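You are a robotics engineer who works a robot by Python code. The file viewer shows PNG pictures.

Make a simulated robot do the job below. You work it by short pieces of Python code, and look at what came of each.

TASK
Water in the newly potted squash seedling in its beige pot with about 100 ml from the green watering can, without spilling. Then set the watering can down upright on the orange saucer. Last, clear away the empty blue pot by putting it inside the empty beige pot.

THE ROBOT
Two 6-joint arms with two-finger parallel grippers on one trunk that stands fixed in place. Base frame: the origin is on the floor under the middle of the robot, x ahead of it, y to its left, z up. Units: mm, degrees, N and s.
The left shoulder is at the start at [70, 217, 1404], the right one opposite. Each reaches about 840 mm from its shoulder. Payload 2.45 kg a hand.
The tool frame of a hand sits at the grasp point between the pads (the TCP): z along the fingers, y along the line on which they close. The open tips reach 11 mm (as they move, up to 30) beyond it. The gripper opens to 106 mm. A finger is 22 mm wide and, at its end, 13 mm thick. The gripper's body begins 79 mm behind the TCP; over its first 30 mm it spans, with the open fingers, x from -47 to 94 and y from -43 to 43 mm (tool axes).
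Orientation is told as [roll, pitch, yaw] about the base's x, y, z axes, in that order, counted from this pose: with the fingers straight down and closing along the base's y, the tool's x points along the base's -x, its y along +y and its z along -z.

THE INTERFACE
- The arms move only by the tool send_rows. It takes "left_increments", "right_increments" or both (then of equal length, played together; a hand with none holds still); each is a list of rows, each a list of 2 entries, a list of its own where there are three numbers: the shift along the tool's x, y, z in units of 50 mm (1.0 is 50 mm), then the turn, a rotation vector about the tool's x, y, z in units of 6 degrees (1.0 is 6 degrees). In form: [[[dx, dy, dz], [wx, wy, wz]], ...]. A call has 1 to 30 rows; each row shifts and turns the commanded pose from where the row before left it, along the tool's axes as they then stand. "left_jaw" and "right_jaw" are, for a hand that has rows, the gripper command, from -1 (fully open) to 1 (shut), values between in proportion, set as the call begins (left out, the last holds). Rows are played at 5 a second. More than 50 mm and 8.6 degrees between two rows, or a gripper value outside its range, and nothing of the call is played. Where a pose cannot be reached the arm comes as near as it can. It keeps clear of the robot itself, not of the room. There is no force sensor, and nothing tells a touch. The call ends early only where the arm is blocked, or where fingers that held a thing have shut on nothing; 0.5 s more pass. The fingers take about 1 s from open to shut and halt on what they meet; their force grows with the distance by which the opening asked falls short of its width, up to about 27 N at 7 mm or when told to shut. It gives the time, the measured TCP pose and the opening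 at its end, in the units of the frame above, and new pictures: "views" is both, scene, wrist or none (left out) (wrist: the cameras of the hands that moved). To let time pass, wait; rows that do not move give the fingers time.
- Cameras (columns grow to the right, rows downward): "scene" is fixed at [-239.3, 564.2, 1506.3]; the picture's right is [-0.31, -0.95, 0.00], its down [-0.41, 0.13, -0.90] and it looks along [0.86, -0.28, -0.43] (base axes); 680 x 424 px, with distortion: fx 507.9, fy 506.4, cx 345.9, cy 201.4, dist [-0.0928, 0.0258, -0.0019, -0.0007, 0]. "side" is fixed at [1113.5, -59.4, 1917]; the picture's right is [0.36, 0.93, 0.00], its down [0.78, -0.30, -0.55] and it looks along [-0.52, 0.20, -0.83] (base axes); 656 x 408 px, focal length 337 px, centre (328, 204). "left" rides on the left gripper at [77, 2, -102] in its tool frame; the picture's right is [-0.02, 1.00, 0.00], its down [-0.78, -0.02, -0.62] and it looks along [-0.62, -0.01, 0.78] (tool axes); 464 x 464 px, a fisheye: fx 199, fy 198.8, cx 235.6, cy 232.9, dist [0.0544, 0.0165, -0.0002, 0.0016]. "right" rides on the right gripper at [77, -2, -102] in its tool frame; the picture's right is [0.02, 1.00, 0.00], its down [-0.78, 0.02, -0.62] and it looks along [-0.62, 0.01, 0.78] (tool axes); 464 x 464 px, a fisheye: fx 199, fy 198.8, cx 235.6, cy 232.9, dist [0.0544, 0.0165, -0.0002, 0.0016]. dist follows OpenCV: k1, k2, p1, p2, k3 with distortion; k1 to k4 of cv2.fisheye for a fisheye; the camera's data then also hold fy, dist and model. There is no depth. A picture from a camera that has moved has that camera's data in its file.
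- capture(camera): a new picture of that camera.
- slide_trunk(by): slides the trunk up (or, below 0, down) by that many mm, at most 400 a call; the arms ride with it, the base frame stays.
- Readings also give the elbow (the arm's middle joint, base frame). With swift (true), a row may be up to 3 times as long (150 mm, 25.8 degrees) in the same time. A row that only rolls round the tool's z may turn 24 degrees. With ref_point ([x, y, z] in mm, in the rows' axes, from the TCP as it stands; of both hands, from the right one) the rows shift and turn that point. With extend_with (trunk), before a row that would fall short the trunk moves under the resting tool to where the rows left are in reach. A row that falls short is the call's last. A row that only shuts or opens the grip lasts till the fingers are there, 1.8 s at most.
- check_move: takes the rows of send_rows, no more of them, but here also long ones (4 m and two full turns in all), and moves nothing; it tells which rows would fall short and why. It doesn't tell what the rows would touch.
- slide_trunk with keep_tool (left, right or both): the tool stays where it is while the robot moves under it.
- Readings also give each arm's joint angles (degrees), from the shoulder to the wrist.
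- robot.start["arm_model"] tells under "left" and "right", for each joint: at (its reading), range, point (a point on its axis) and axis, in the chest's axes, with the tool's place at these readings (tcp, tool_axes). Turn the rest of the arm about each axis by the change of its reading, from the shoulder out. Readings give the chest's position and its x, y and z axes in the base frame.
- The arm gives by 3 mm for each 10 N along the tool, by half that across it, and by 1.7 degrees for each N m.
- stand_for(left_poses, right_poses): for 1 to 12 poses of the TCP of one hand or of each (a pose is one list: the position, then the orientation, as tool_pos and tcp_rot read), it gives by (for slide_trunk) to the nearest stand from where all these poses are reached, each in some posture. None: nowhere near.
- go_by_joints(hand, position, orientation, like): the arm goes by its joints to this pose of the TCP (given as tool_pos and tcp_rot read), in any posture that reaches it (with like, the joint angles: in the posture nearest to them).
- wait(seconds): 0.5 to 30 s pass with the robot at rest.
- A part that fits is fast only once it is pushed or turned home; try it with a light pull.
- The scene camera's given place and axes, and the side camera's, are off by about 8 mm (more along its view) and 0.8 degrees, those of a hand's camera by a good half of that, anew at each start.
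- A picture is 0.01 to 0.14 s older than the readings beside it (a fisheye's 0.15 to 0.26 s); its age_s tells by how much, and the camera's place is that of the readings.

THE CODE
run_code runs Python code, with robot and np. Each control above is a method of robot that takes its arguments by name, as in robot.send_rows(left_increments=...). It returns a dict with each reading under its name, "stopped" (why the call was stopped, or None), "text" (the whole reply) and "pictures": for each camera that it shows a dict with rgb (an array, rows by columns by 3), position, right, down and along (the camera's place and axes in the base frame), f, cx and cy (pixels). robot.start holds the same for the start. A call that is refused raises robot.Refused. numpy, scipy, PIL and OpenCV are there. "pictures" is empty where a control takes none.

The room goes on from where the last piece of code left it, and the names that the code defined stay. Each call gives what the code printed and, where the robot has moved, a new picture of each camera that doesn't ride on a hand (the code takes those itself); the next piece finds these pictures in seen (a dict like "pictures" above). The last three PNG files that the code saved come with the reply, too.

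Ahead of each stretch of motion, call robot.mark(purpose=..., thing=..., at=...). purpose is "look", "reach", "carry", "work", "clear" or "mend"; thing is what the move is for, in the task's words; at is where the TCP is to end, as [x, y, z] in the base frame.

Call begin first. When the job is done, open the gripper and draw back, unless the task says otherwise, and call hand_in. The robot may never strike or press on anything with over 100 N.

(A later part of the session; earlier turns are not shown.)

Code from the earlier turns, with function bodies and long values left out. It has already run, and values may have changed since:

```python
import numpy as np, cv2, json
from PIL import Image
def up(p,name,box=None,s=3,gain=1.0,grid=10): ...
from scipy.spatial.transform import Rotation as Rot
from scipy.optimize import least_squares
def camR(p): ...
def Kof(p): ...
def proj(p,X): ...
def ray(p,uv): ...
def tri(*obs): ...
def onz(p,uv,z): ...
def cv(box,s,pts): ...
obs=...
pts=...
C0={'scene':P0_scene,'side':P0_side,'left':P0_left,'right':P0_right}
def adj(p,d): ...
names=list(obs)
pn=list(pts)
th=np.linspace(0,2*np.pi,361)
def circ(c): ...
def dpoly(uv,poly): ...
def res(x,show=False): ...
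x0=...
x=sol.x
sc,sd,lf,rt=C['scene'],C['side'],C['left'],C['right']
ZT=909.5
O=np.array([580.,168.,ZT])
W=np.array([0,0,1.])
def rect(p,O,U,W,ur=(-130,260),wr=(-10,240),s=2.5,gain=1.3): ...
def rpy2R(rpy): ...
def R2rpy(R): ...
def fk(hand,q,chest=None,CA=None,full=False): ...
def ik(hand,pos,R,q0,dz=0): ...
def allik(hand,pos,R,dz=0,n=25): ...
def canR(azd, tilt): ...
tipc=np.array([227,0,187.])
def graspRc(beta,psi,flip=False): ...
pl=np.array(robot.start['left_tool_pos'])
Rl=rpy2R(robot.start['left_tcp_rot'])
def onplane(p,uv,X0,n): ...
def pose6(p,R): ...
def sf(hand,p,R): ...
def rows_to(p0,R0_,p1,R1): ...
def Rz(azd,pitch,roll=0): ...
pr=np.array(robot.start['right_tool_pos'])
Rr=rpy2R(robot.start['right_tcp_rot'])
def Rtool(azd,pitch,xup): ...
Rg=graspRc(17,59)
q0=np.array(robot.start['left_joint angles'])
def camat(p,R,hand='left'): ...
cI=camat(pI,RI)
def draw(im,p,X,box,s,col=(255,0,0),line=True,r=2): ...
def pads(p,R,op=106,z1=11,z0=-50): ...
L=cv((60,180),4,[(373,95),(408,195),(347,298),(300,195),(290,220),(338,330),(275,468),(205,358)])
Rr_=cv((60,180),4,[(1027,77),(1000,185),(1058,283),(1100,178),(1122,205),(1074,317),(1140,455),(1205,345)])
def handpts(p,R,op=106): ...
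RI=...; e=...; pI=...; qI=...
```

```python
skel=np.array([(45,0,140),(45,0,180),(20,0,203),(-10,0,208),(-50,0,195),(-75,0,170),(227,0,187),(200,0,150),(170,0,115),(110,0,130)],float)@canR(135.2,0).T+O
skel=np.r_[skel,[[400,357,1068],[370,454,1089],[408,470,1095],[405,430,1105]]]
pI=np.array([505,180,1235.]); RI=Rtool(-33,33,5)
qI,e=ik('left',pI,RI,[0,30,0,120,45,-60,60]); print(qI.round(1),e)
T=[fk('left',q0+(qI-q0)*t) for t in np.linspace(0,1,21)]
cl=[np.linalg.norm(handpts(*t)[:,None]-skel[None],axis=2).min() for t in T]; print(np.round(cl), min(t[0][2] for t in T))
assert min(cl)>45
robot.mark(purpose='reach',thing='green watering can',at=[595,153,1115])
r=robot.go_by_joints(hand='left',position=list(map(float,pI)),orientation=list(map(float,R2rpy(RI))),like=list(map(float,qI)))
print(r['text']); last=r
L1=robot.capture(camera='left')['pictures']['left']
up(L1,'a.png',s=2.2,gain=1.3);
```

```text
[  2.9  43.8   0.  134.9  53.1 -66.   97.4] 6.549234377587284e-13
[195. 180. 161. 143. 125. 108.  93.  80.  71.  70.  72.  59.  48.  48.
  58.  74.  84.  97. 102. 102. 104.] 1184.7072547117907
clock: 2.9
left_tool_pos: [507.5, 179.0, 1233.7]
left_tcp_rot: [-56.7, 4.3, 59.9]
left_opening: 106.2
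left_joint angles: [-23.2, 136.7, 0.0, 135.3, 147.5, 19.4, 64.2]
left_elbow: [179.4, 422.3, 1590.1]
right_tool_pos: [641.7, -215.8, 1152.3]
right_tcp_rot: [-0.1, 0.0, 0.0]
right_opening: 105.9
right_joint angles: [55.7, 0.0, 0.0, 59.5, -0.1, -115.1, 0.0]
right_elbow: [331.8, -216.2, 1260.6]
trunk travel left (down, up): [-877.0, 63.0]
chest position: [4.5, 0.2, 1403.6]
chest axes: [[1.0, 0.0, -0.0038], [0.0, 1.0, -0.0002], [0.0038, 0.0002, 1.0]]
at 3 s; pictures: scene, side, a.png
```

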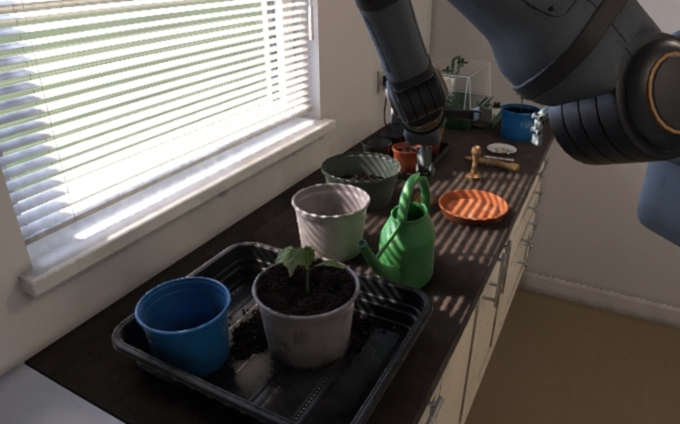

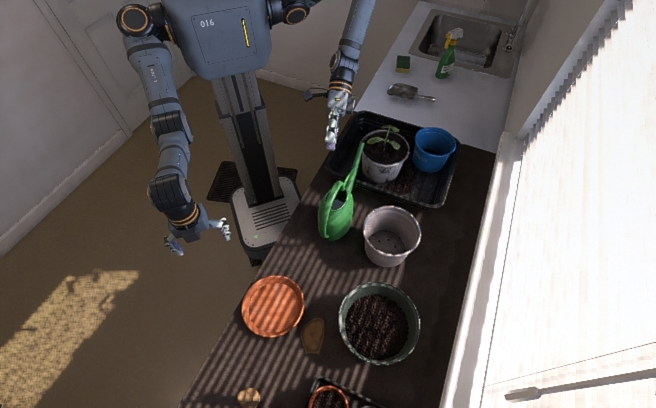

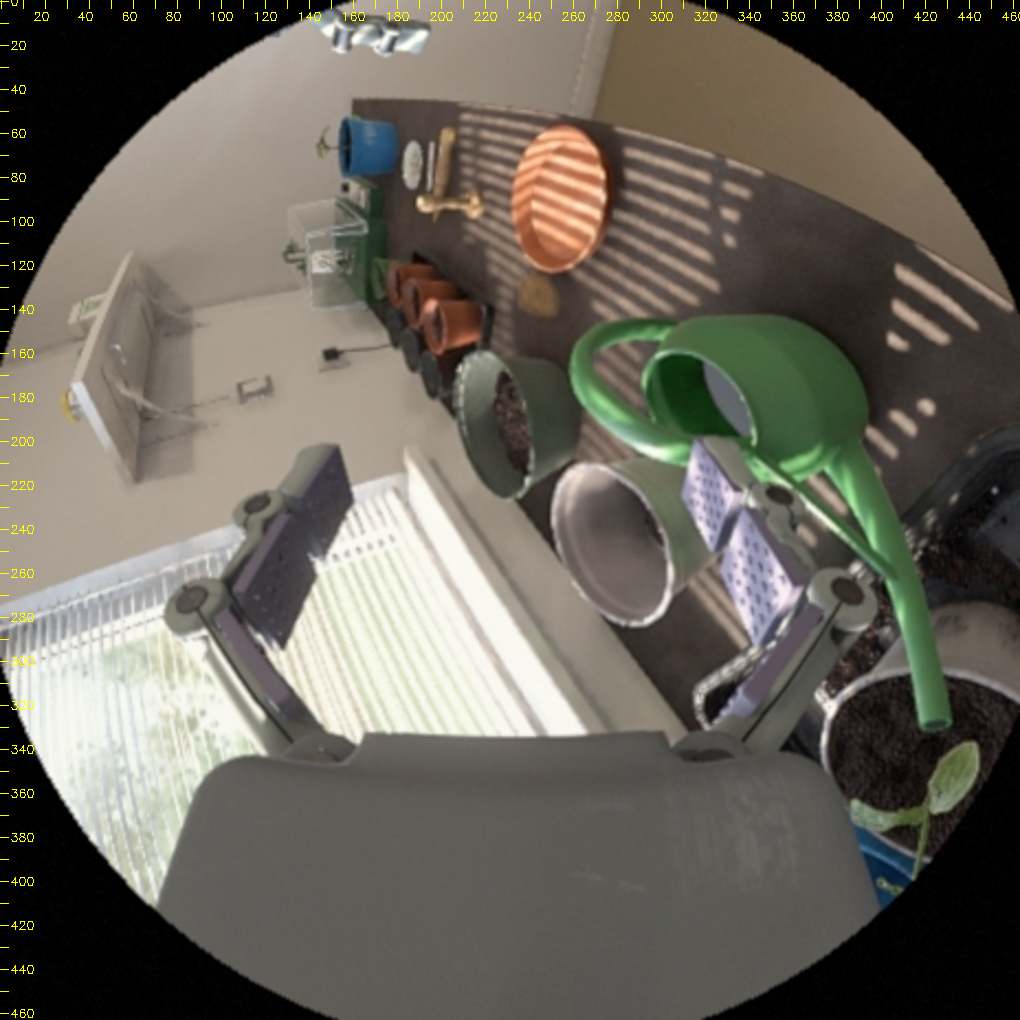

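```python
S1=dict(seen)
up(L1,'a.png',(250,130,410,240),s=8,gain=1.3)
up(L1,'b.png',(240,190,464,400),s=5,gain=1.3)
up(L1,'c.png',(180,45,290,235),s=6,gain=1.2)
print({k:v for k,v in L1.items() if k!='rgb'})
```

```text
{'position': array([ 396.9,  158.6, 1293.5]), 'right': array([-0.4953,  0.2412, -0.8345]), 'down': array([-0.0357,  0.9541,  0.297 ]), 'along': array([ 0.868,  0.177, -0.464]), 'f': 199.0, 'cx': 235.6, 'cy': 232.9, 'fy': 198.8, 'dist': array([ 0.0544,  0.0165, -0.0002,  0.0016]), 'model': 'fisheye', 'age_s': 0.163}
at 3 s; pictures: a.png, b.png, c.png
```

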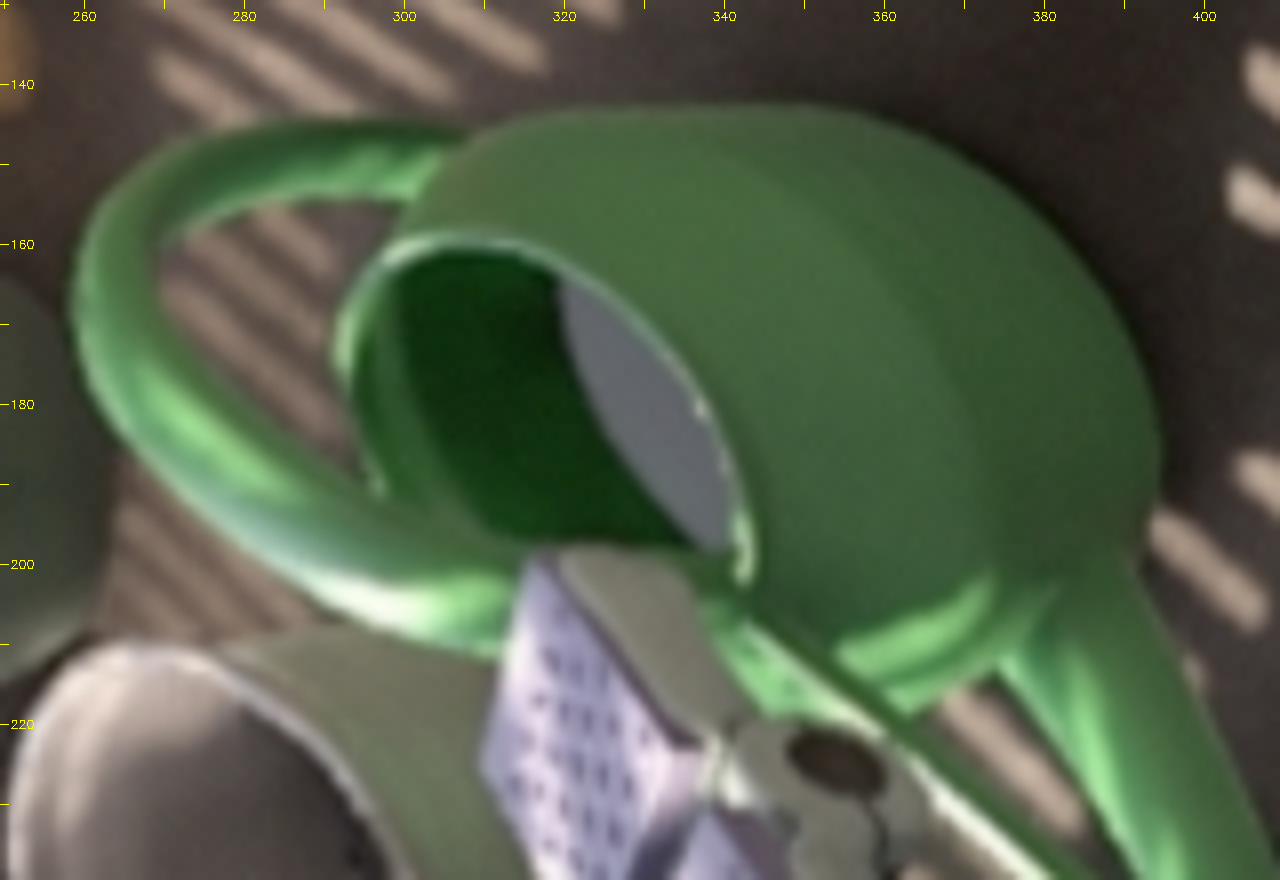

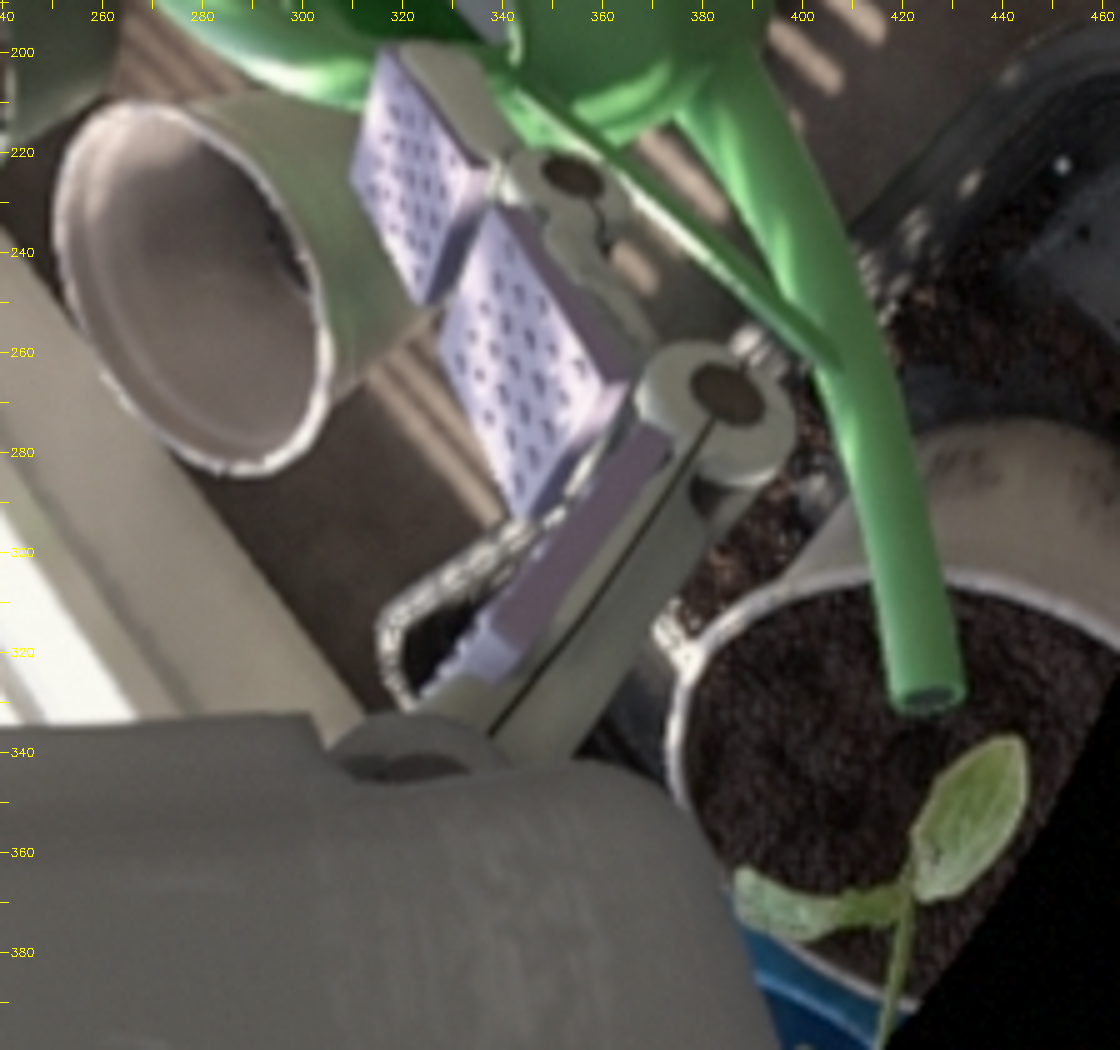

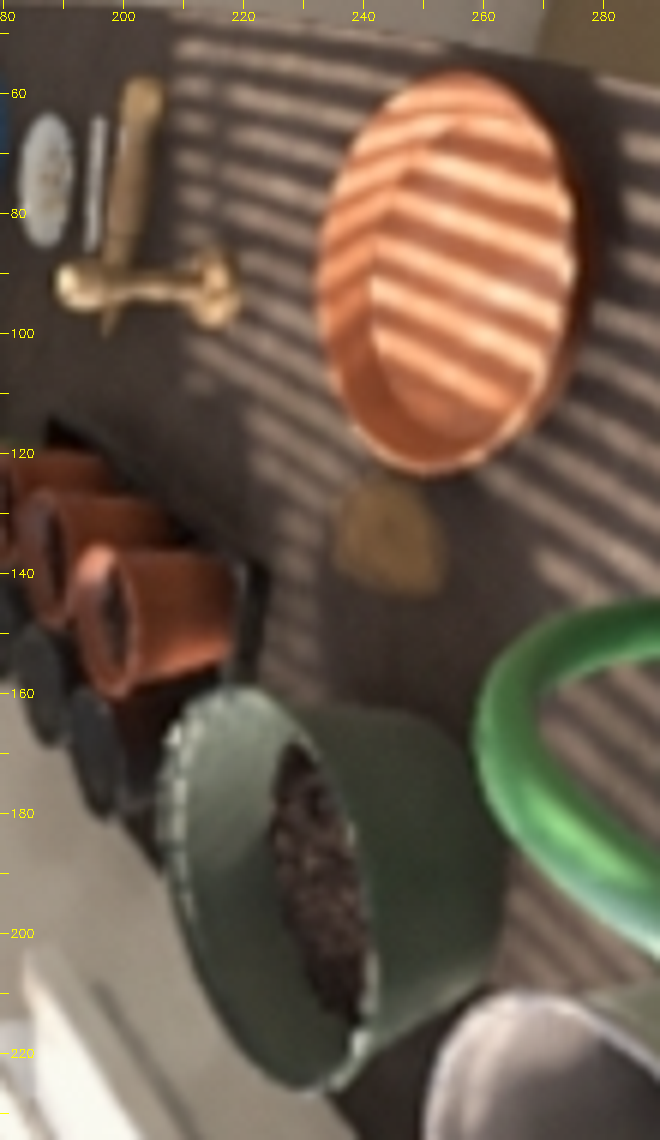

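```python
obs['beige'].append(('L1',cv((240,190),5,[(140,104),(57,240),(245,470),(325,350),(250,165),(130,410),(80,150),(305,440)])))
obs['seed'].append(('L1',cv((240,190),5,[(675,740),(700,645),(800,588),(1000,585),(1100,630),(705,860),(850,972)])))
obs['saucer'].append(('L1',cv((180,45),6,[(460,73),(319,290),(430,472),(572,260),(360,140),(540,130),(525,410),(350,420)])))
obs['bowl'].append(('L1',cv((180,45),6,[(235,690),(165,810),(310,1090),(372,950),(320,760),(220,1000)])))
pts['tip'].append(('L1',tuple(cv((240,190),5,[(928,698)])[0])))
pts['knob'].append(('L1',tuple(cv((180,45),6,[(82,286)])[0])))
C0['L1']=L1
def adjc(p,d):  # correction in the camera's own axes
    M=camR(p); return adj(p,np.r_[M.T@d[:3],M.T@d[3:]])
# knuckle anchors (axle ends on camera side) in scene picture: mid of the two pairs
anch=[('scene',cv((210,0),7,[((180+878)/2,(822+765)/2)])[0],pl+Rl@np.array([20,0,-22.5]))]
def cams(x):
    C={'scene':adj(C0['scene'],x[0:6]),'side':adj(C0['side'],x[6:12]),'right':adjc(C0['right'],x[18:24]),
       'left':adj(adjc(C0['left'],x[12:18]),x[24:30]),'L1':adj(adjc(L1,x[12:18]),x[30:36])}
    sg=np.r_[[6]*3,[.5]*3,[6]*3,[.5]*3,[3]*3,[.3]*3,[3]*3,[.3]*3,[1]*3,[.1]*3,[1]*3,[.1]*3]
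    return C,x[:36]/sg
def res(x,show=False):
    C,r=cams(x); r=list(r); o=36
    for n in names:
        c=x[o:o+4];o+=4
        for cam,uv in obs[n]:
            e=dpoly(uv,proj(C[cam],circ(c))); r+=list(e/0.6)
            if show: print(n,cam,e.round(1))
    for n in pn:
        X=x[o:o+3];o+=3
        for cam,uv in pts[n]:
            e=proj(C[cam],X)[0]-uv; r+=list(e/0.6)
            if show: print(n,cam,e.round(1))
    for cam,uv,X in anch:
        e=proj(C[cam],X)[0]-uv; r+=list(e/1.2)
        if show: print('anch',e)
    return np.array(r)
x1=np.r_[np.zeros(36),np.abs(x[24:])*np.sign(x0[24:])]
sol=least_squares(res,x1); xb=sol.x; res(xb,True)
print(xb[:36].reshape(-1,6).round(2)); C,_=cams(xb)
OB={n:xb[36+4*i:40+4*i] for i,n in enumerate(names)}
for n in names: print(n,OB[n].round(1))
PT=xb[36+4*len(names):].reshape(-1,3); print(PT.round(1))
sc,sd,lf,rt,l1=[C[k] for k in('scene','side','left','right','L1')]
DL=xb[12:18]; DR=xb[18:24]
def fix(name,p): return adj(p,xb[0:6]) if name=='scene' else adj(p,xb[6:12]) if name=='side' else adjc(p,DL if name=='left' else DR)
def cap(name): return fix(name,robot.capture(camera=name)['pictures'][name])
print('stain',tri((sd,(305,353)),(rt,(295,261))),tri((sd,(318.5,353)),(rt,(303.5,264.5))),tri((sd,(311.7,332.7)),(l1,(244.3,133))))
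```

```text
seed left [ 0.2 -0.2 -0.1 -0.1 -0.3 -0.1  0.2  0.5]
seed scene [-0.   0.1  0.  -0.3  0.5 -0.1 -0.5]
seed side [ 0.3  0.   0.1 -0.1 -0.9 -0.5  0.6]
seed L1 [-0.7  0.9 -0.5  0.2 -0.1  1.2 -0.9]
blue left [ 0.7  0.   0.3 -0.3 -0.1 -0.2 -0.1 -0.2]
blue scene [ 0.2  0.6  0.2 -0.1  0.3 -1.  -0.4 -0.1]
blue side [-0.3  0.7 -0.1  0.4  0.7 -0.5 -1.1  0.1]
beige left [-0.   0.2  0.1  1.  -0.6  0.1  0.1 -1.3]
beige scene [-0.4 -0.1  0.2 -0.6 -0.9 -0.9 -0.4 -0.9]
beige side [-0.1  0.6 -0.3 -0.  -0.3  0.1 -0.5  1.1]
beige right [-0.4 -0.2  0.2  0.1 -0.1]
beige L1 [ 1.   0.9  0.1 -0.1  0.4  0.8 -0.8  0.5]
saucer side [ 0.2  0.3 -0.2  0.8  0.4 -0.7  0.2 -0.2]
saucer scene [-0.1 -0.1  0.   0.2  0.4 -1.  -0.7  0.5]
saucer right [-0.4 -0.1 -0.6  0.1  0.2 -0.6 -0.  -0.7]
saucer L1 [ 0.4  0.4  0.7  0.4  0.2 -0.1  0.4  0.8]
bowl side [-0.5  0.5 -0.3  0.3 -0.5  0.4  0.  -0.4]
bowl scene [-0.2  0.6 -0.1 -0.   0.2 -0.9 -0.  -0.3]
bowl L1 [ 0.7  0.4  0.4 -0.2  0.3 -1.2]
tip scene [ 0. -0.]
tip side [-0.3 -0.4]
tip left [ 0.3 -0. ]
tip L1 [-0.1 -0.1]
knob scene [-0.2  0. ]
knob right [-0.  -0.1]
knob L1 [-0.2 -0.1]
stem scene [-0. -0.]
stem side [-0.1  0. ]
anch [ 0.90423283 -0.41152403]
[[-3.78 -7.89 -0.5   0.26 -0.34  0.56]
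 [ 0.82 -7.31 -4.97  0.36 -0.02 -0.06]
 [ 0.58  2.45  0.58 -0.41 -0.02  0.23]
 [ 0.18  1.79 -3.35 -0.34  0.07 -0.23]
 [ 0.34 -0.11 -0.01 -0.02 -0.04 -0.04]
 [-0.22  0.02 -0.06  0.    0.03  0.01]]
seed [ 418.6  419.9 1038.9   82.8]
blue [ 446.3  611.7 1025.4   70.7]
beige [ 722.8  292.7 1036.2   83. ]
saucer [ 779.9 -103.4  938.5   87.6]
bowl [ 944.7  147.7 1012.   102.9]
[[ 418.7  326.5 1098.9]
 [ 988.6 -226.7 1001.8]
 [ 418.7  418.1 1025.7]]
stain (array([931.6, -56.1, 912.5]), [[0.5, -0.5], [-0.7, 0.1]]) (array([946. , -24.6, 911.1]), [[-0.5, 0.5], [0.6, -0.1]]) (array([889.3, -21.6, 914.7]), [[0.4, -0.0], [-0.0, -0.4]])
at 3 s; pictures: none, as the robot has not moved
```

```python
from scipy.interpolate import CubicSpline, PchipInterpolator
A=lambda P:cv((250,130),8,P); Sx=lambda P:cv((330,160),7,P); Dx=lambda P:cv((305,130),9,P); Lx=lambda P:cv((80,120),6,P); Rx=lambda P:cv((330,80),5,P)
body=[('L1',A([(405,212),(480,137),(600,108),(780,103),(900,128),(1020,192),(1110,300),(1160,440),(1152,510),(950,692),(370,262)])),
 ('scene',Sx([(715,420),(735,510),(730,640),(724,780),(690,860),(640,897),(342,600),(350,520),(395,430)])),
 ('side',Dx([(118,700),(120,860),(145,950),(240,998),(330,975),(410,880),(437,700),(430,600),(160,610)])),
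 ('left',Lx([(400,287),(330,315),(240,400),(192,490),(178,570),(513,400),(500,470),(495,330)])),
 ('right',Rx([(550,129),(470,160),(400,235),(356,340),(372,395),(500,478),(560,508),(610,520)]))]
rim=[('L1',A([(470,240),(400,248),(342,330),(378,488),(560,262),(660,345),(722,450),(744,550)])),
 ('scene',Sx([(428,375),(455,330),(590,298),(660,325),(672,365),(620,418),(550,432),(450,415)])),
 ('side',Dx([(260,724),(325,705),(360,660),(378,590)]))]
shoulder=[('L1',A([(720,150),(820,215),(900,320),(960,440),(990,550)]))]
hand=[('L1',A([(420,122),(300,121),(200,142),(110,200),(72,300),(100,405),(180,500),(280,578),(400,637),(480,658),(390,200),(300,197),(220,213),(165,255),(170,330),(230,400),(330,470),(400,505)])),
 ('scene',Sx([(478,310),(497,210),(540,135),(615,90),(675,135),(697,220),(699,330),(553,290),(575,205),(612,152),(634,200),(640,285)])),
 ('right',Rx([(400,460),(440,525),(520,575),(600,607),(660,620),(455,470),(520,513),(600,540),(660,548)])),
 ('side',Dx([(310,456),(270,478),(238,535),(300,540),(255,640),(225,740),(203,850),(198,920)]))]
water=[('L1',A([(560,295),(572,365),(600,435),(640,492),(685,540)])),('side',Dx([(290,627),(325,641),(352,655)]))]
ANG=np.radians([-15,20,55,90,125,160,195,230])
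def prof(z):
    return np.r_[np.linspace(0,z[6],25),np.linspace(z[6],z[9],25)[1:]], None
def aof(z,w):
    a0,a1,k,h1,am,a2,h2=z[3:10]; t=np.clip((w-h1)/(h2-h1),0,1)
    return np.where(w<=h1,a0+(a1-a0)*w/h1-4*np.clip(1-w/4,0,1)**2, a1+(a2-a1)*t+am*4*t*(1-t))
def hcurve(z,n=200):
    an=np.linspace(ANG[0],ANG[-1],n); rr=CubicSpline(ANG,z[14:22])(an)
    return np.c_[-15+rr*np.cos(an),np.zeros(n),130+rr*np.sin(an)]
def esd(P,a,b):
    k=np.hypot(P[...,0]/a,P[...,1]/b); g=np.hypot(P[...,0]/a**2,P[...,1]/b**2); return k*(k-1)/g
def cres(z,show=False):
    Oc=np.array([z[0],z[1],ZT]); Rc=canR(z[2],0); r=[]
    def rays(cam,uv): return (C[cam]['position']-Oc)@Rc, ray(C[cam],uv)@Rc
    w=prof(z)[0]; a=aof(z,w); tt=np.linspace(0,2*np.pi,120)
    S=np.stack([a[:,None]*np.cos(tt),z[5]*a[:,None]*np.sin(tt),w[:,None]+0*tt],-1).reshape(-1,3)@Rc.T+Oc
    from scipy.spatial import ConvexHull
    for cam,uv in body:
        H=ConvexHull(proj(C[cam],S)).equations; e=(uv@H[:,:2].T+H[:,2]).max(1); r+=list(e/.5)
        if show: print('body',cam,e.round(1))
    def ell(w,dr,du=0):
        a=float(aof(z,np.array(w))); return np.c_[du+(a+dr)*np.cos(th),(z[5]*a+dr)*np.sin(th),w+0*th]@Rc.T+Oc
    for nm,L,E,sg in(('rim',rim,ell(z[9],-1.5,z[10]),.6),('sh',shoulder,ell(z[6],0),1.5),('water',water,ell(z[11],-2),.5)):
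        for cam,uv in L:
            e=dpoly(uv,proj(C[cam],E)); r+=list(e/sg)
            if show: print(nm,cam,e.round(1))
    Hc=hcurve(z,600); sv=np.array([1,z[12]/z[13],1])
    for cam,uv in hand:
        o,d=rays(cam,uv); o=o*sv; d=d*sv; d/=np.linalg.norm(d,axis=1)[:,None]
        e=np.linalg.norm(np.cross((Hc-o)[None],d[:,None]),axis=2).min(1)-z[12]; r+=list(e/(np.linalg.norm(o-[0,0,170])/C[cam]['f']*.5))
        if show: print('hand',cam,e.round(1))
    tp=(PT[0]-Oc)@Rc; r.append(tp[1]/1.); r.append(z[10]/2)
    r+=list(np.diff(z[14:22],3)/15)
    if show: print('tip',tp)
    return np.array(r)
z0=np.r_[580,168,135.2,57,58,1,90,4,38,140,0,55,7.5,10,[60,70,80,78,77,76,77,100]]
s2=least_squares(cres,z0,loss='soft_l1',diff_step=1e-4); zc=s2.x; cres(zc,True); print(zc.round(2))
Oc=np.array([zc[0],zc[1],ZT]); Rc0=canR(zc[2],0)
H=hcurve(zc,40); tg=np.gradient(H,axis=0); print(np.c_[H[:,0],H[:,2],np.degrees(np.arctan2(-tg[:,2],-tg[:,0]))].round(1)[8:28])
im=rect(l1,Oc,Rc0[:,0],W); Image.fromarray(im).save('a.png')
```

```text
body L1 [-0.  -0.   0.7  0.6 -0.1  0.5  0.2  0.5  0.1  0.6  0.5]
body scene [-0.4 -0.8 -0.4 -0.   0.3 -0.4  0.2 -0.3 -1. ]
body side [ 0.4 -0.  -0.2 -0.1  0.5  0.2  0.1 -0.1 -0.1]
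body left [ 0.   0.6  1.5  0.   0.6 -0.6  0.4 -0.2]
body right [-0.1 -1.3 -2.  -0.5 -0.6  0.5 -0.3  0. ]
rim L1 [-0.1  0.6  0.3 -0.3  0.4 -0.  -0.3  0.1]
rim scene [ 0.2  0.1 -0.5 -0.8 -0.9 -0.1 -0.4  0.3]
rim side [-0.2  0.1 -0.6 -0.9]
sh L1 [ 0.  -0.1 -1.6 -1.7  0.1]
water L1 [-0.   0.1  0.4  0.1 -0.1]
water side [ 0.2 -1.4 -2.1]
hand L1 [ 0.2 -0.5 -0.4  0.2  0.1 -0.  -0.4 -0.  -0.1 -0.6  0.2 -0.3 -0.9 -0.1
 -0.1 -0.2  0.   0.2]
hand scene [-0.1  1.6  0.4 -0.2 -0.7 -0.1 -0.2 -0.3 -1.4 -0.  -0.6 -0.4]
hand right [-0.1  1.9  0.5  0.7  0.2  0.4  1.2  1.9  3.2]
hand side [ 0.5  0.9 -0.1 -0.5 -0.4  0.3  1.2  2. ]
tip [ 2.15545464e+02 -2.20365272e-02  1.89402765e+02]
[571.96 174.94 135.34  76.61  73.91   0.72 104.98 -40.59  48.22 148.15
  -1.02  37.     6.98   9.77  34.91  57.75  74.16  82.53  81.97  81.4
  91.5  110.11]
[[ 3.870e+01  1.680e+02 -7.750e+01]
 [ 3.640e+01  1.756e+02 -6.890e+01]
 [ 3.290e+01  1.829e+02 -6.030e+01]
 [ 2.830e+01  1.898e+02 -5.190e+01]
 [ 2.260e+01  1.961e+02 -4.360e+01]
 [ 1.590e+01  2.016e+02 -3.520e+01]
 [ 8.400e+00  2.061e+02 -2.680e+01]
 [ 1.000e-01  2.096e+02 -1.840e+01]
 [-8.600e+00  2.118e+02 -9.900e+00]
 [-1.760e+01  2.126e+02 -1.400e+00]
 [-2.670e+01  2.122e+02  6.900e+00]
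 [-3.560e+01  2.105e+02  1.480e+01]
 [-4.420e+01  2.076e+02  2.230e+01]
 [-5.240e+01  2.036e+02  2.940e+01]
 [-6.000e+01  1.987e+02  3.610e+01]
 [-6.690e+01  1.930e+02  4.240e+01]
 [-7.320e+01  1.866e+02  4.820e+01]
 [-7.880e+01  1.797e+02  5.340e+01]
 [-8.370e+01  1.724e+02  5.810e+01]
 [-8.810e+01  1.647e+02  6.220e+01]]
at 3 s; pictures: a.png
```

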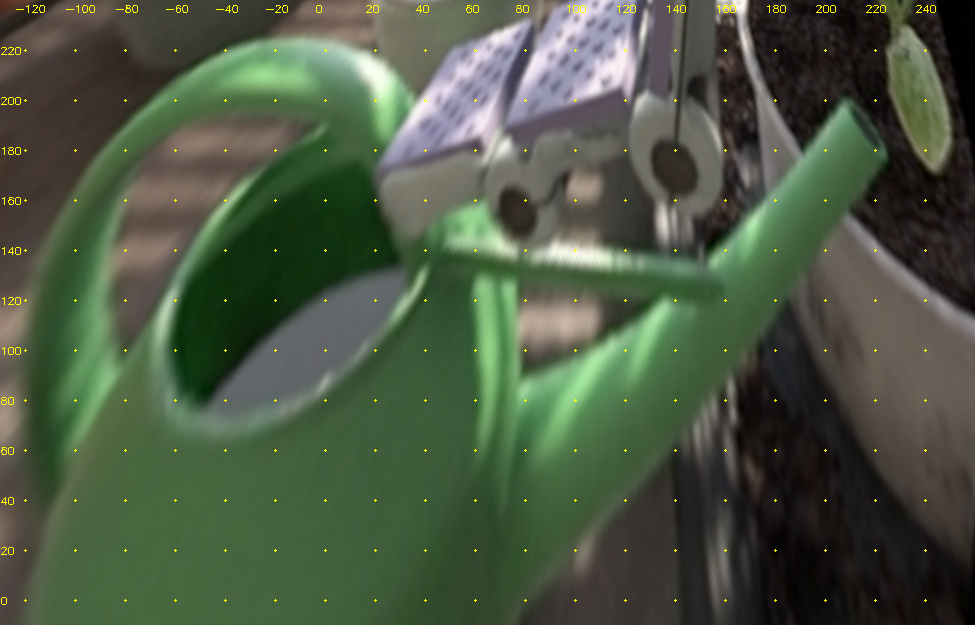

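```python
ZT=912.3
def aof(z,w):
    a0,a1,k,h1,am,a2,h2=z[3:10]; t=np.clip((w-h1)/(h2-z[23]-h1),0,1); rb=z[22]
    return np.where(w<=h1,a0+(a1-a0)*w/h1-rb*(1-np.sqrt(1-np.clip(1-w/rb,0,1)**2)), a1+(a2-a1)*t+am*4*t*(1-t))
def prof(z): return np.r_[z[22]*(1-np.cos(np.linspace(0,np.pi/2,8))),np.linspace(z[6],z[9]-z[23],15),z[9]],None
def cres2(z,show=False): return np.r_[cres(z,show),(z[7]-2)/1.,(z[22]-6)/5,(z[23]-5)/3]
z1=np.r_[zc,6,5]; z1[7]=2; z1[6]=95; z1[9]=145; z1[11]=34
s2=least_squares(cres2,z1,loss='soft_l1',diff_step=1e-4); zc=s2.x; cres2(zc,True); np.set_printoptions(suppress=True); print(zc.round(2))
Oc=np.array([zc[0],zc[1],ZT]); Rc0=canR(zc[2],0)
fl=[('right',cv((200,150),5,[(270,310),(310,410),(420,452),(520,430),(600,225),(560,175),(285,260)])),
    ('side',cv((220,250),5,[(146,300),(170,375),(250,410),(392,280),(350,190),(290,165),(185,205)])),
    ('L1',cv((180,45),6,[(372,280),(385,370),(430,425),(390,200),(450,125)]))]
s3=least_squares(lambda c:np.concatenate([dpoly(uv,proj(C[k],circ(c))) for k,uv in fl]),[780,-103,915,72]); print('saucer floor',s3.x.round(1),s3.fun.round(1))
def ring(c,k,uv,z): return np.hypot(*(onz(C[k],uv,z)[:,:2]-c[:2]).T).round(1)
print('beige bottom outer',ring(OB['beige'],'side',cv((300,110),6,[(520,942),(440,915),(600,915)]),ZT),ring(OB['beige'],'left',cv((80,120),6,[(650,558),(740,580),(590,572)]),ZT))
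print('beige floor',ring(OB['beige'],'side',cv((300,110),6,[(520,720),(440,745),(600,755),(632,820)]),ZT+3))
print('blue bottom',ring(OB['blue'],'side',cv((300,110),6,[(780,377),(720,360),(840,357)]),ZT+3),ring(OB['blue'],'scene',cv((100,160),4,[(410,872),(480,828),(512,785)]),ZT+3),ring(OB['blue'],'left',cv((160,70),5,[(617,340),(650,270),(710,235)]),ZT+3))
print('tray rim',tri((sc,(431,305)),(sd,(326,167))),tri((lf,(257,231)),(sd,(440,206)),(l1,(316,317))))
def canlines(Oc,Rc,z=None):
    z=zc; out=[]
    for w in (0,z[22],z[6],z[9]):
        a=float(aof(z,np.array(w))); out.append(np.c_[a*np.cos(th),z[5]*a*np.sin(th),w+0*th])
    out.append(hcurve(z)); out.append(np.array([(75,0,40),(130,0,90),(165,0,127),tipc]))
    return [o@Rc.T+Oc for o in out]
tipc=(PT[0]-Oc)@Rc0; tipc[1]=0
for n,cam,box,s in(('a',l1,(250,130,440,340),5),('b',sc,(330,160,470,310),6),('c',rt,(330,80,464,280),5)):
    im=up(cam,n+'.png',box,s,gain=1.4)
    for X in canlines(Oc,Rc0): draw(im,cam,X,np.array(box),s)
    Image.fromarray(im).save(n+'.png')
```

```text
body L1 [-0.1  0.1  0.8  0.  -0.3  0.6  0.3  0.5 -0.1  0.4  0.5]
body scene [-0.4 -0.8 -0.6 -0.4  0.6  0.3  0.2 -0.3 -0.9]
body side [ 0.5 -0.3 -0.2  0.1  0.6  0.2  0.  -0.1 -0. ]
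body left [ 0.1  0.4  1.5  0.1  0.6 -0.5  0.2  0. ]
body right [-0.3 -0.9 -1.3 -0.1 -0.5  0.3 -0.2  0. ]
rim L1 [-0.   0.6  0.3 -0.3  0.4 -0.  -0.3  0.1]
rim scene [ 0.2  0.1 -0.5 -0.8 -0.9 -0.1 -0.4  0.3]
rim side [-0.2  0.1 -0.6 -0.9]
sh L1 [ 0.1  0.  -1.5 -1.6  0.1]
water L1 [-0.   0.1  0.4  0.2 -0. ]
water side [ 0.1 -1.5 -2.2]
hand L1 [ 0.2 -0.5 -0.4  0.2  0.1 -0.  -0.4 -0.  -0.1 -0.6  0.2 -0.3 -0.8 -0.1
 -0.1 -0.2  0.   0.2]
hand scene [-0.   1.6  0.4 -0.2 -0.7 -0.1 -0.2 -0.4 -1.4 -0.  -0.6 -0.4]
hand right [-0.1  1.9  0.5  0.7  0.3  0.4  1.2  2.   3.2]
hand side [ 0.5  0.8 -0.1 -0.5 -0.4  0.3  1.2  2. ]
tip [ 2.15458679e+02 -9.51231729e-02  1.86602765e+02]
[571.89 174.99 135.36  78.1   73.87   0.72 102.23   1.47  48.27 145.32
  -1.12  33.06   6.96   9.77  39.52  58.09  72.24  79.72  79.83  80.3
  91.57 111.87   7.11   5.83]
saucer floor [ 779.1 -103.   919.9   73. ] [ 0.2 -0.1  0.4  0.9 -0.2  0.7  0.1 -0.4  0.3 -0.5 -0.3 -0.5 -0.1 -0.2
 -0.2 -0.1 -0.3 -0.3 -0. ]
beige bottom outer [66.4 67.9 65. ] [65.6 64.9 68.8]
beige floor [67.  62.9 67.7 64.2]
blue bottom [57.2 56.9 57.2] [57.7 56.3 58. ] [59.4 59.5 59.4]
tray rim (array([381.7, 213.4, 975.4]), [[-0.5, -0.0], [-0.2, -0.0]]) (array([679.1, 494.9, 984.1]), [[1.9, 0.7], [-2.3, 0.9], [-0.4, 1.0]])
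at 3 s; pictures: a.png, b.png, c.png
```

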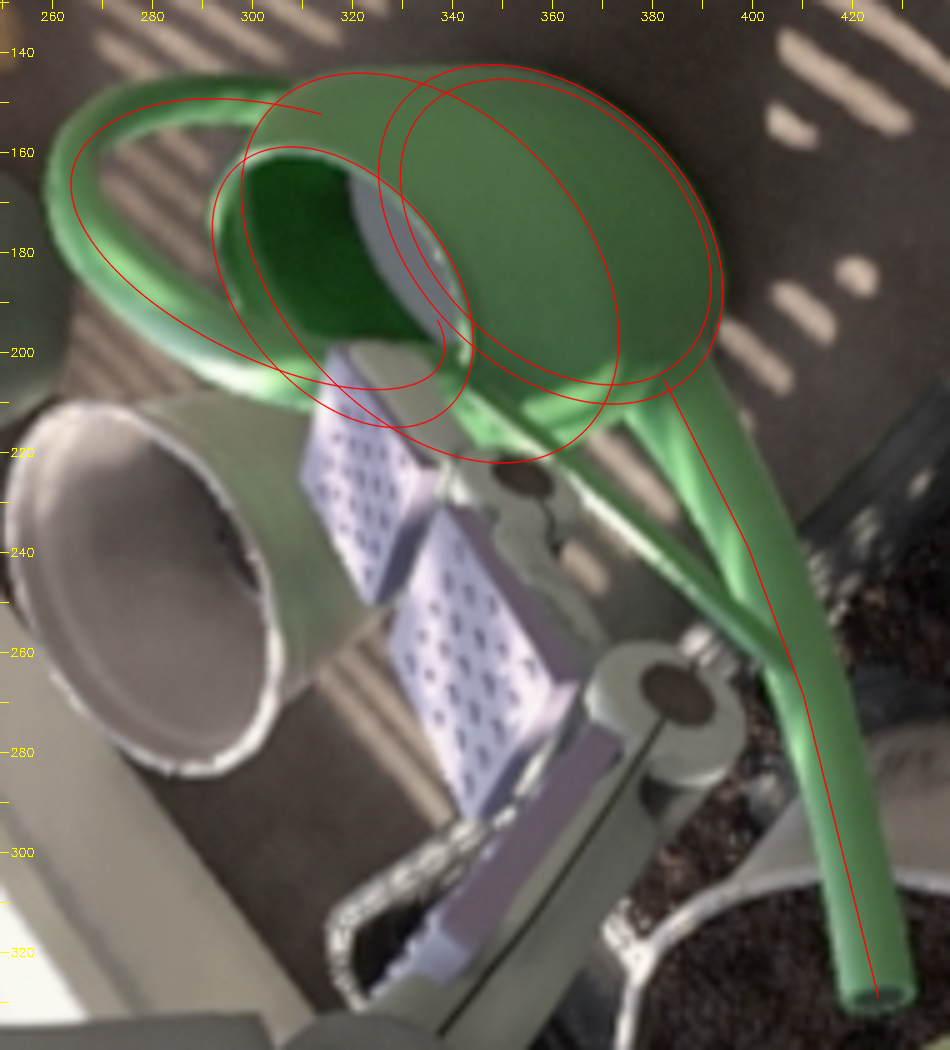

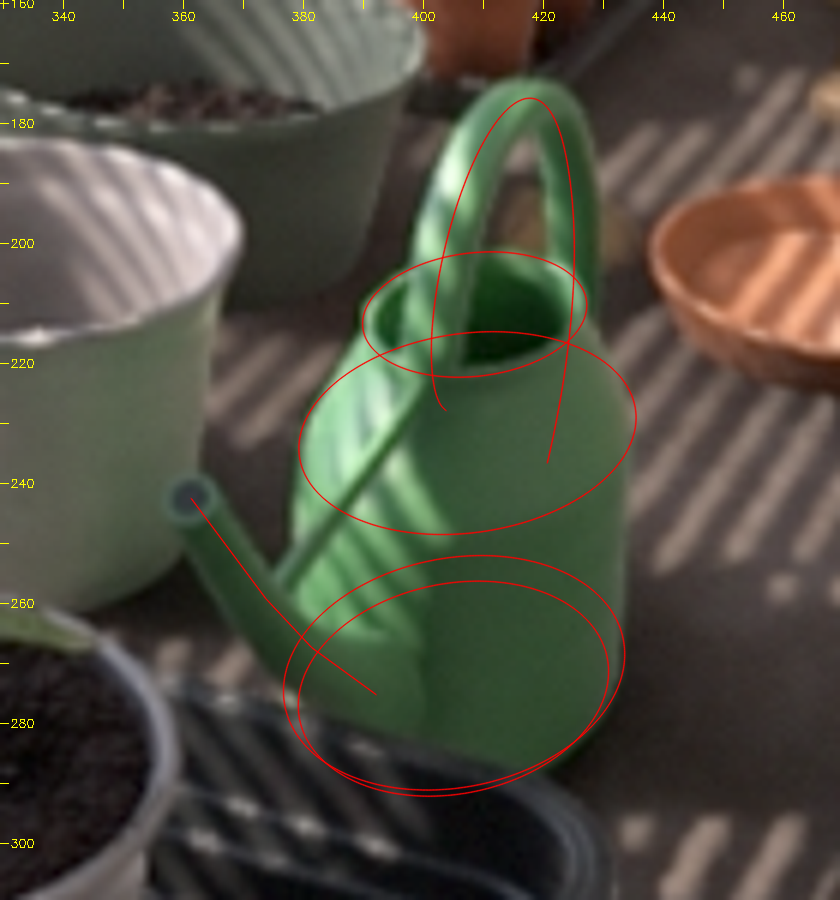

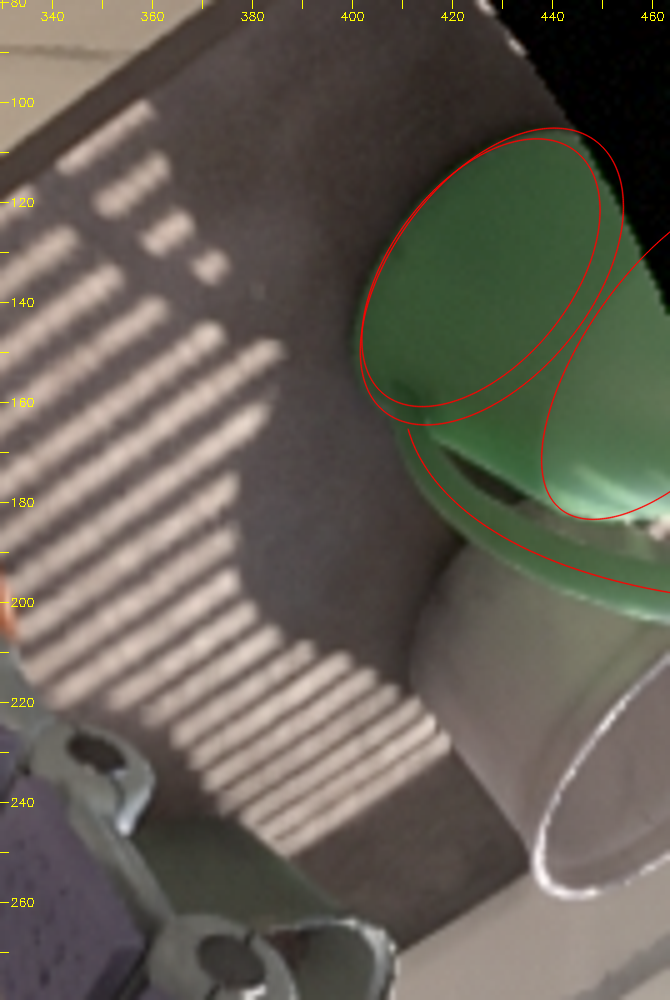

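```python
g=np.stack(np.meshgrid(np.arange(-78,78,1.5)+.37,np.arange(0.75,58,1.5),np.arange(2.5+.5,145,1.0),indexing='ij'),-1).reshape(-1,3)
aa=aof(zc,g[:,2]); g=g[(g[:,0]/(aa-2))**2+(g[:,1]/(aa*zc[5]-2))**2<1]; dv=2*1.5*1.5/1000
lip=tipc+5*np.array([np.sin(np.radians(50)),0,-np.cos(np.radians(50))])
def vol(t,h=0):
    n=canR(0,t)[2]; m=g@n<lip@n+h; return m.sum()*dv,g[m].mean(0)
print('level vol',[(l,round((g[:,2]<l).sum()*dv)) for l in(30,33,36,40,45)])
for t in range(31,42): v,c=vol(t); print(t,round(v),c.round(0))
H=hcurve(zc,60); tg=np.gradient(H,axis=0); print(np.c_[H[:,0],H[:,2],np.degrees(np.arctan2(-tg[:,2],-tg[:,0]))].round(1)[20:38])
qn=np.array(last['left_joint angles'])
for p,R in [((500,140,1200),Rtool(-27,28,3)),((505,150,1200),Rtool(-25,28,3)),((510,150,1170),Rtool(-20,22,0)),((515,155,1150),Rtool(-16,18,-5)),((505,165,1230),Rtool(-30,33,5)),((490,150,1230),Rtool(-28,33,5))]:
    p=np.array(p,float); q,e=ik('left',p,R,[0,10,0,120,45,-60,60])
    T=[fk('left',qn+(q-qn)*t) for t in np.linspace(0,1,11)]
    cl=[np.linalg.norm(handpts(*t)[:,None]-skel[None],axis=2).min() for t in T]
    print(p,q.round(0),round(e,1),np.round(cl)); print('   ',[t[0].round(0).tolist() for t in T[::2]])
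```

```text
level vol [(30, 341), (33, 379), (36, 416), (40, 465), (45, 527)]
31 607 [16. 23. 32.]
32 543 [19. 23. 30.]
33 479 [23. 23. 29.]
34 418 [26. 22. 27.]
35 363 [29. 22. 26.]
36 311 [33. 22. 25.]
37 263 [36. 21. 24.]
38 221 [39. 21. 22.]
39 182 [42. 20. 21.]
40 148 [45. 20. 20.]
41 118 [48. 19. 18.]
[[ 13.4 200.4 -32.4]
 [  8.5 203.2 -27. ]
 [  3.3 205.6 -21.6]
 [ -2.1 207.4 -16.3]
 [ -7.6 208.8 -10.8]
 [-13.4 209.6  -5.4]
 [-19.1 209.9  -0. ]
 [-24.9 209.6   5.2]
 [-30.7 208.8  10.3]
 [-36.4 207.5  15.3]
 [-41.9 205.7  20.2]
 [-47.3 203.5  24.9]
 [-52.5 200.8  29.4]
 [-57.4 197.8  33.8]
 [-62.1 194.4  38.1]
 [-66.5 190.7  42.2]
 [-70.6 186.6  46. ]
 [-74.5 182.4  49.5]]
[ 500.  140. 1200.] [ -6.   8.   0. 138.  28. -72.  78.] 0.0 [106. 122. 137. 146. 148. 142. 132. 118. 105.  95.  93.]
    [[504.0, 179.0, 1237.0], [467.0, 152.0, 1241.0], [447.0, 138.0, 1237.0], [455.0, 132.0, 1224.0], [481.0, 134.0, 1212.0], [500.0, 140.0, 1200.0]]
[ 505.  150. 1200.] [ -5.  11.   0. 138.  28. -71.  81.] 0.0 [106. 122. 136. 145. 146. 140. 128. 114. 100.  90.  86.]
    [[504.0, 179.0, 1237.0], [468.0, 153.0, 1242.0], [450.0, 141.0, 1237.0], [458.0, 136.0, 1225.0], [485.0, 140.0, 1213.0], [505.0, 150.0, 1200.0]]
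[ 510.  150. 1170.] [-13.   2.   0. 135.  23. -56.  71.] 0.0 [106. 117. 127. 131. 129. 121. 109.  94.  81.  71.  67.]
    [[504.0, 179.0, 1237.0], [475.0, 157.0, 1240.0], [461.0, 147.0, 1234.0], [469.0, 142.0, 1218.0], [493.0, 144.0, 1197.0], [510.0, 150.0, 1170.0]]
[ 515.  155. 1150.] [-17.  -2.   0. 131.  21. -46.  62.] 0.0 [106. 113. 118. 118. 113. 103.  89.  74.  61.  51.  51.]
    [[504.0, 179.0, 1237.0], [483.0, 163.0, 1242.0], [473.0, 158.0, 1235.0], [481.0, 156.0, 1214.0], [501.0, 156.0, 1185.0], [515.0, 155.0, 1150.0]]
[ 505.  165. 1230.] [  4.  28.   0. 137.  42. -76.  94.] 0.0 [106. 124. 140. 150. 154. 150. 142. 130. 117. 107. 101.]
    [[504.0, 179.0, 1237.0], [471.0, 156.0, 1248.0], [451.0, 147.0, 1247.0], [456.0, 148.0, 1239.0], [481.0, 155.0, 1232.0], [505.0, 165.0, 1230.0]]
[ 490.  150. 1230.] [  2.  17.   0. 141.  33. -83.  90.] 0.0 [106. 127. 146. 159. 164. 160. 151. 138. 126. 118. 117.]
    [[504.0, 179.0, 1237.0], [461.0, 149.0, 1243.0], [437.0, 135.0, 1241.0], [443.0, 131.0, 1232.0], [470.0, 138.0, 1229.0], [490.0, 150.0, 1230.0]]
at 3 s; pictures: none, as the robot has not moved
```

```python
p=np.array([508,151,1172.]); R=Rtool(-21,23,0); q,e=ik('left',p,R,[0,10,0,120,45,-60,60]); print(q.round(1),e)
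robot.mark(purpose='reach',thing='green watering can',at=[590,160,1122])
r=robot.go_by_joints(hand='left',position=list(map(float,p)),orientation=list(map(float,R2rpy(R))),like=list(map(float,q)))
print(r['text']); last=r
L2=cap('left')
im=up(L2,'a.png',s=2.2,gain=1.3)
for X in canlines(Oc,Rc0)+[circ(OB['saucer']),circ(OB['beige'])]: draw(im,L2,X,np.array([0,0]),2.2)
Image.fromarray(im).save('a.png')
Image.fromarray(rect(L2,Oc,Rc0[:,0],W,ur=(-130,130),s=4)).save('b.png')
```

```text
[-12.8   4.2   0.  135.3  23.9 -57.9  72.6] 1.182502709810504e-12
Traceback (most recent call last):
  File "code23", line 4, in <module>
    r=robot.go_by_joints(hand='left',position=list(map(float,p)),orientation=list(map(float,R2rpy(R))),like=list(map(float,q)))
Refused: it found no way there; nothing moved
at 3 s; pictures: scene, side
```

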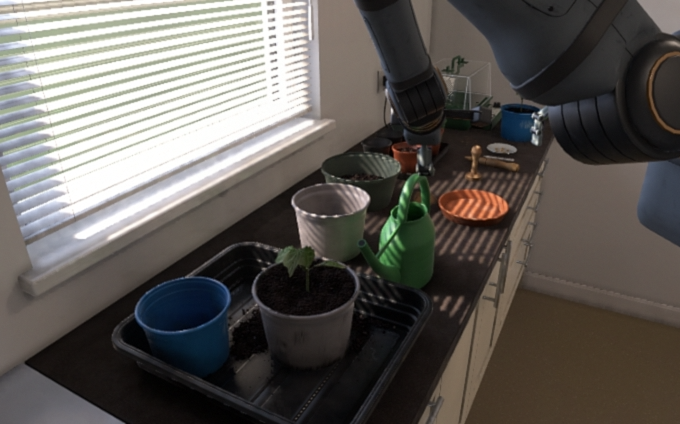

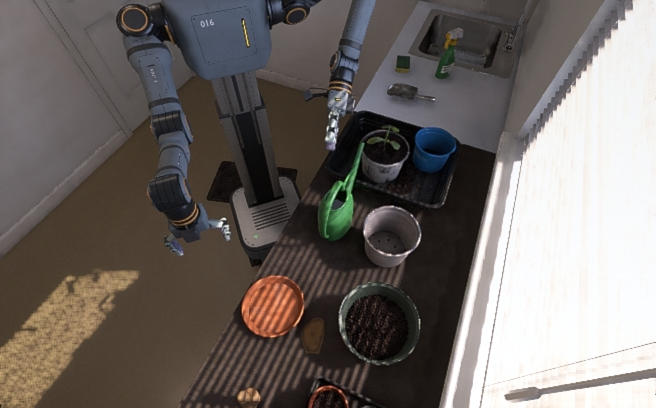

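```python
def cur(hand='left'): return np.array(last[hand+'_tool_pos']),rpy2R(last[hand+'_tcp_rot'])
pc,Rc=cur()
print(sf('left',p,R)); print(robot.check_move(left_increments=rows_to(pc,Rc,p,R))['text'])
def chain(start,poses):
    out=[];p0,R0_=start
    for p1,R1 in poses: out+=rows_to(p0,R0_,p1,R1); p0,R0_=p1,R1
    return out
def orth(R): return Rot.from_matrix(R).as_matrix()
off=pc-fk('left',qn)[0]
T=[fk('left',qn+(q-qn)*t) for t in np.linspace(0,1,21)[1:]]; T=[(a+off,orth(b)) for a,b in T]
print(robot.check_move(left_increments=chain((pc,Rc),T))['text'])
print([round(np.degrees(Rot.from_matrix(Rc.T@b).magnitude())) for a,b in T])
```

```text
0.0
left hand would fall short: row 1 (row 1: joint 2 at its end (1 is at the shoulder); short by 46.0 mm and 9.0 degrees; another posture of the arm reaches the last pose; with extend_with the robot looks for a place from which the rows are in reach)
every row is in reach
[4, 8, 12, 15, 17, 20, 22, 23, 24, 24, 24, 24, 23, 22, 21, 19, 18, 16, 15, 15]
at 3 s; pictures: scene, side
```

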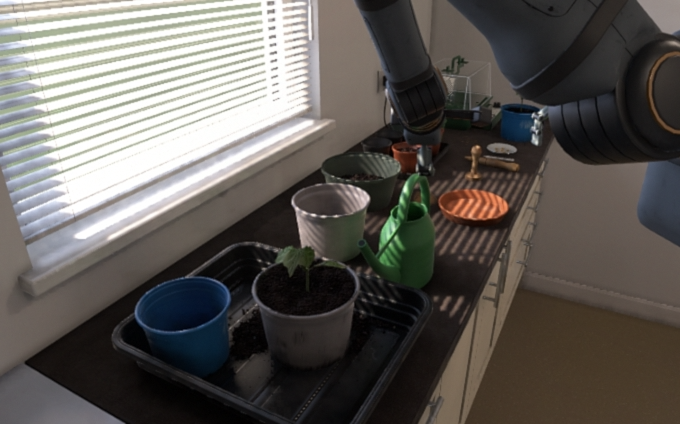

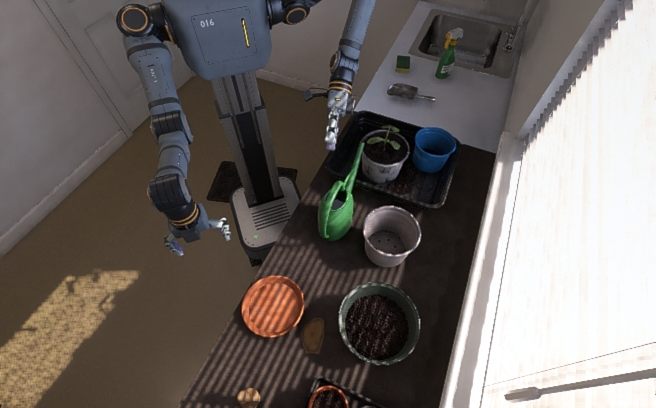

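```python
rows=chain((pc,Rc),T)
print(max(np.linalg.norm(r_[0]) for r_ in rows)*50,max(np.linalg.norm(r_[1]) for r_ in rows)*6)
def jaw(op): return float(np.clip(1-2*op/106,-1,1))
robot.mark(purpose='reach',thing='green watering can',at=[590,160,1122])
r=robot.send_rows(left_increments=rows,left_jaw=jaw(58))
print(r['text']); last=r
L2=cap('left')
im=up(L2,'a.png',s=2.2,gain=1.3)
for X in canlines(Oc,Rc0)+[circ(OB['saucer']),circ(OB['beige'])]: draw(im,L2,X,np.array([0,0]),2.2)
Image.fromarray(im).save('a.png')
Image.fromarray(rect(L2,Oc,Rc0[:,0],W,ur=(-130,130),s=4)).save('b.png')
```

```text
10.878891230179438 4.717631994244814
clock: 7.6
left_tool_pos: [484.9, 145.2, 1198.0]
left_tcp_rot: [-73.9, -3.7, 51.9]
left_opening: 57.5
left_joint angles: [-44.3, 141.4, 0.0, 135.9, 125.0, 54.2, 64.6]
left_elbow: [252.9, 402.8, 1549.8]
left hand out of reach, approached as far as the arm can: row 16 (row 16: joint 5 at its end (1 is at the shoulder); short by 6.0 mm and 3.0 degrees)
right_tool_pos: [641.5, -215.6, 1152.6]
right_tcp_rot: [-0.1, 0.0, 0.0]
right_opening: 105.9
right_joint angles: [55.7, 0.0, 0.0, 59.6, -0.1, -115.2, 0.0]
right_elbow: [331.8, -216.2, 1260.6]
left joints allow a turn about the tool's z of: [230.0, -100.0]
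trunk travel left (down, up): [-877.0, 63.0]
chest position: [4.3, 0.5, 1403.2]
chest axes: [[1.0, 0.0, -0.0036], [0.0, 1.0, -0.0004], [0.0036, 0.0004, 1.0]]
at 8 s; pictures: scene, side, a.png, b.png
```

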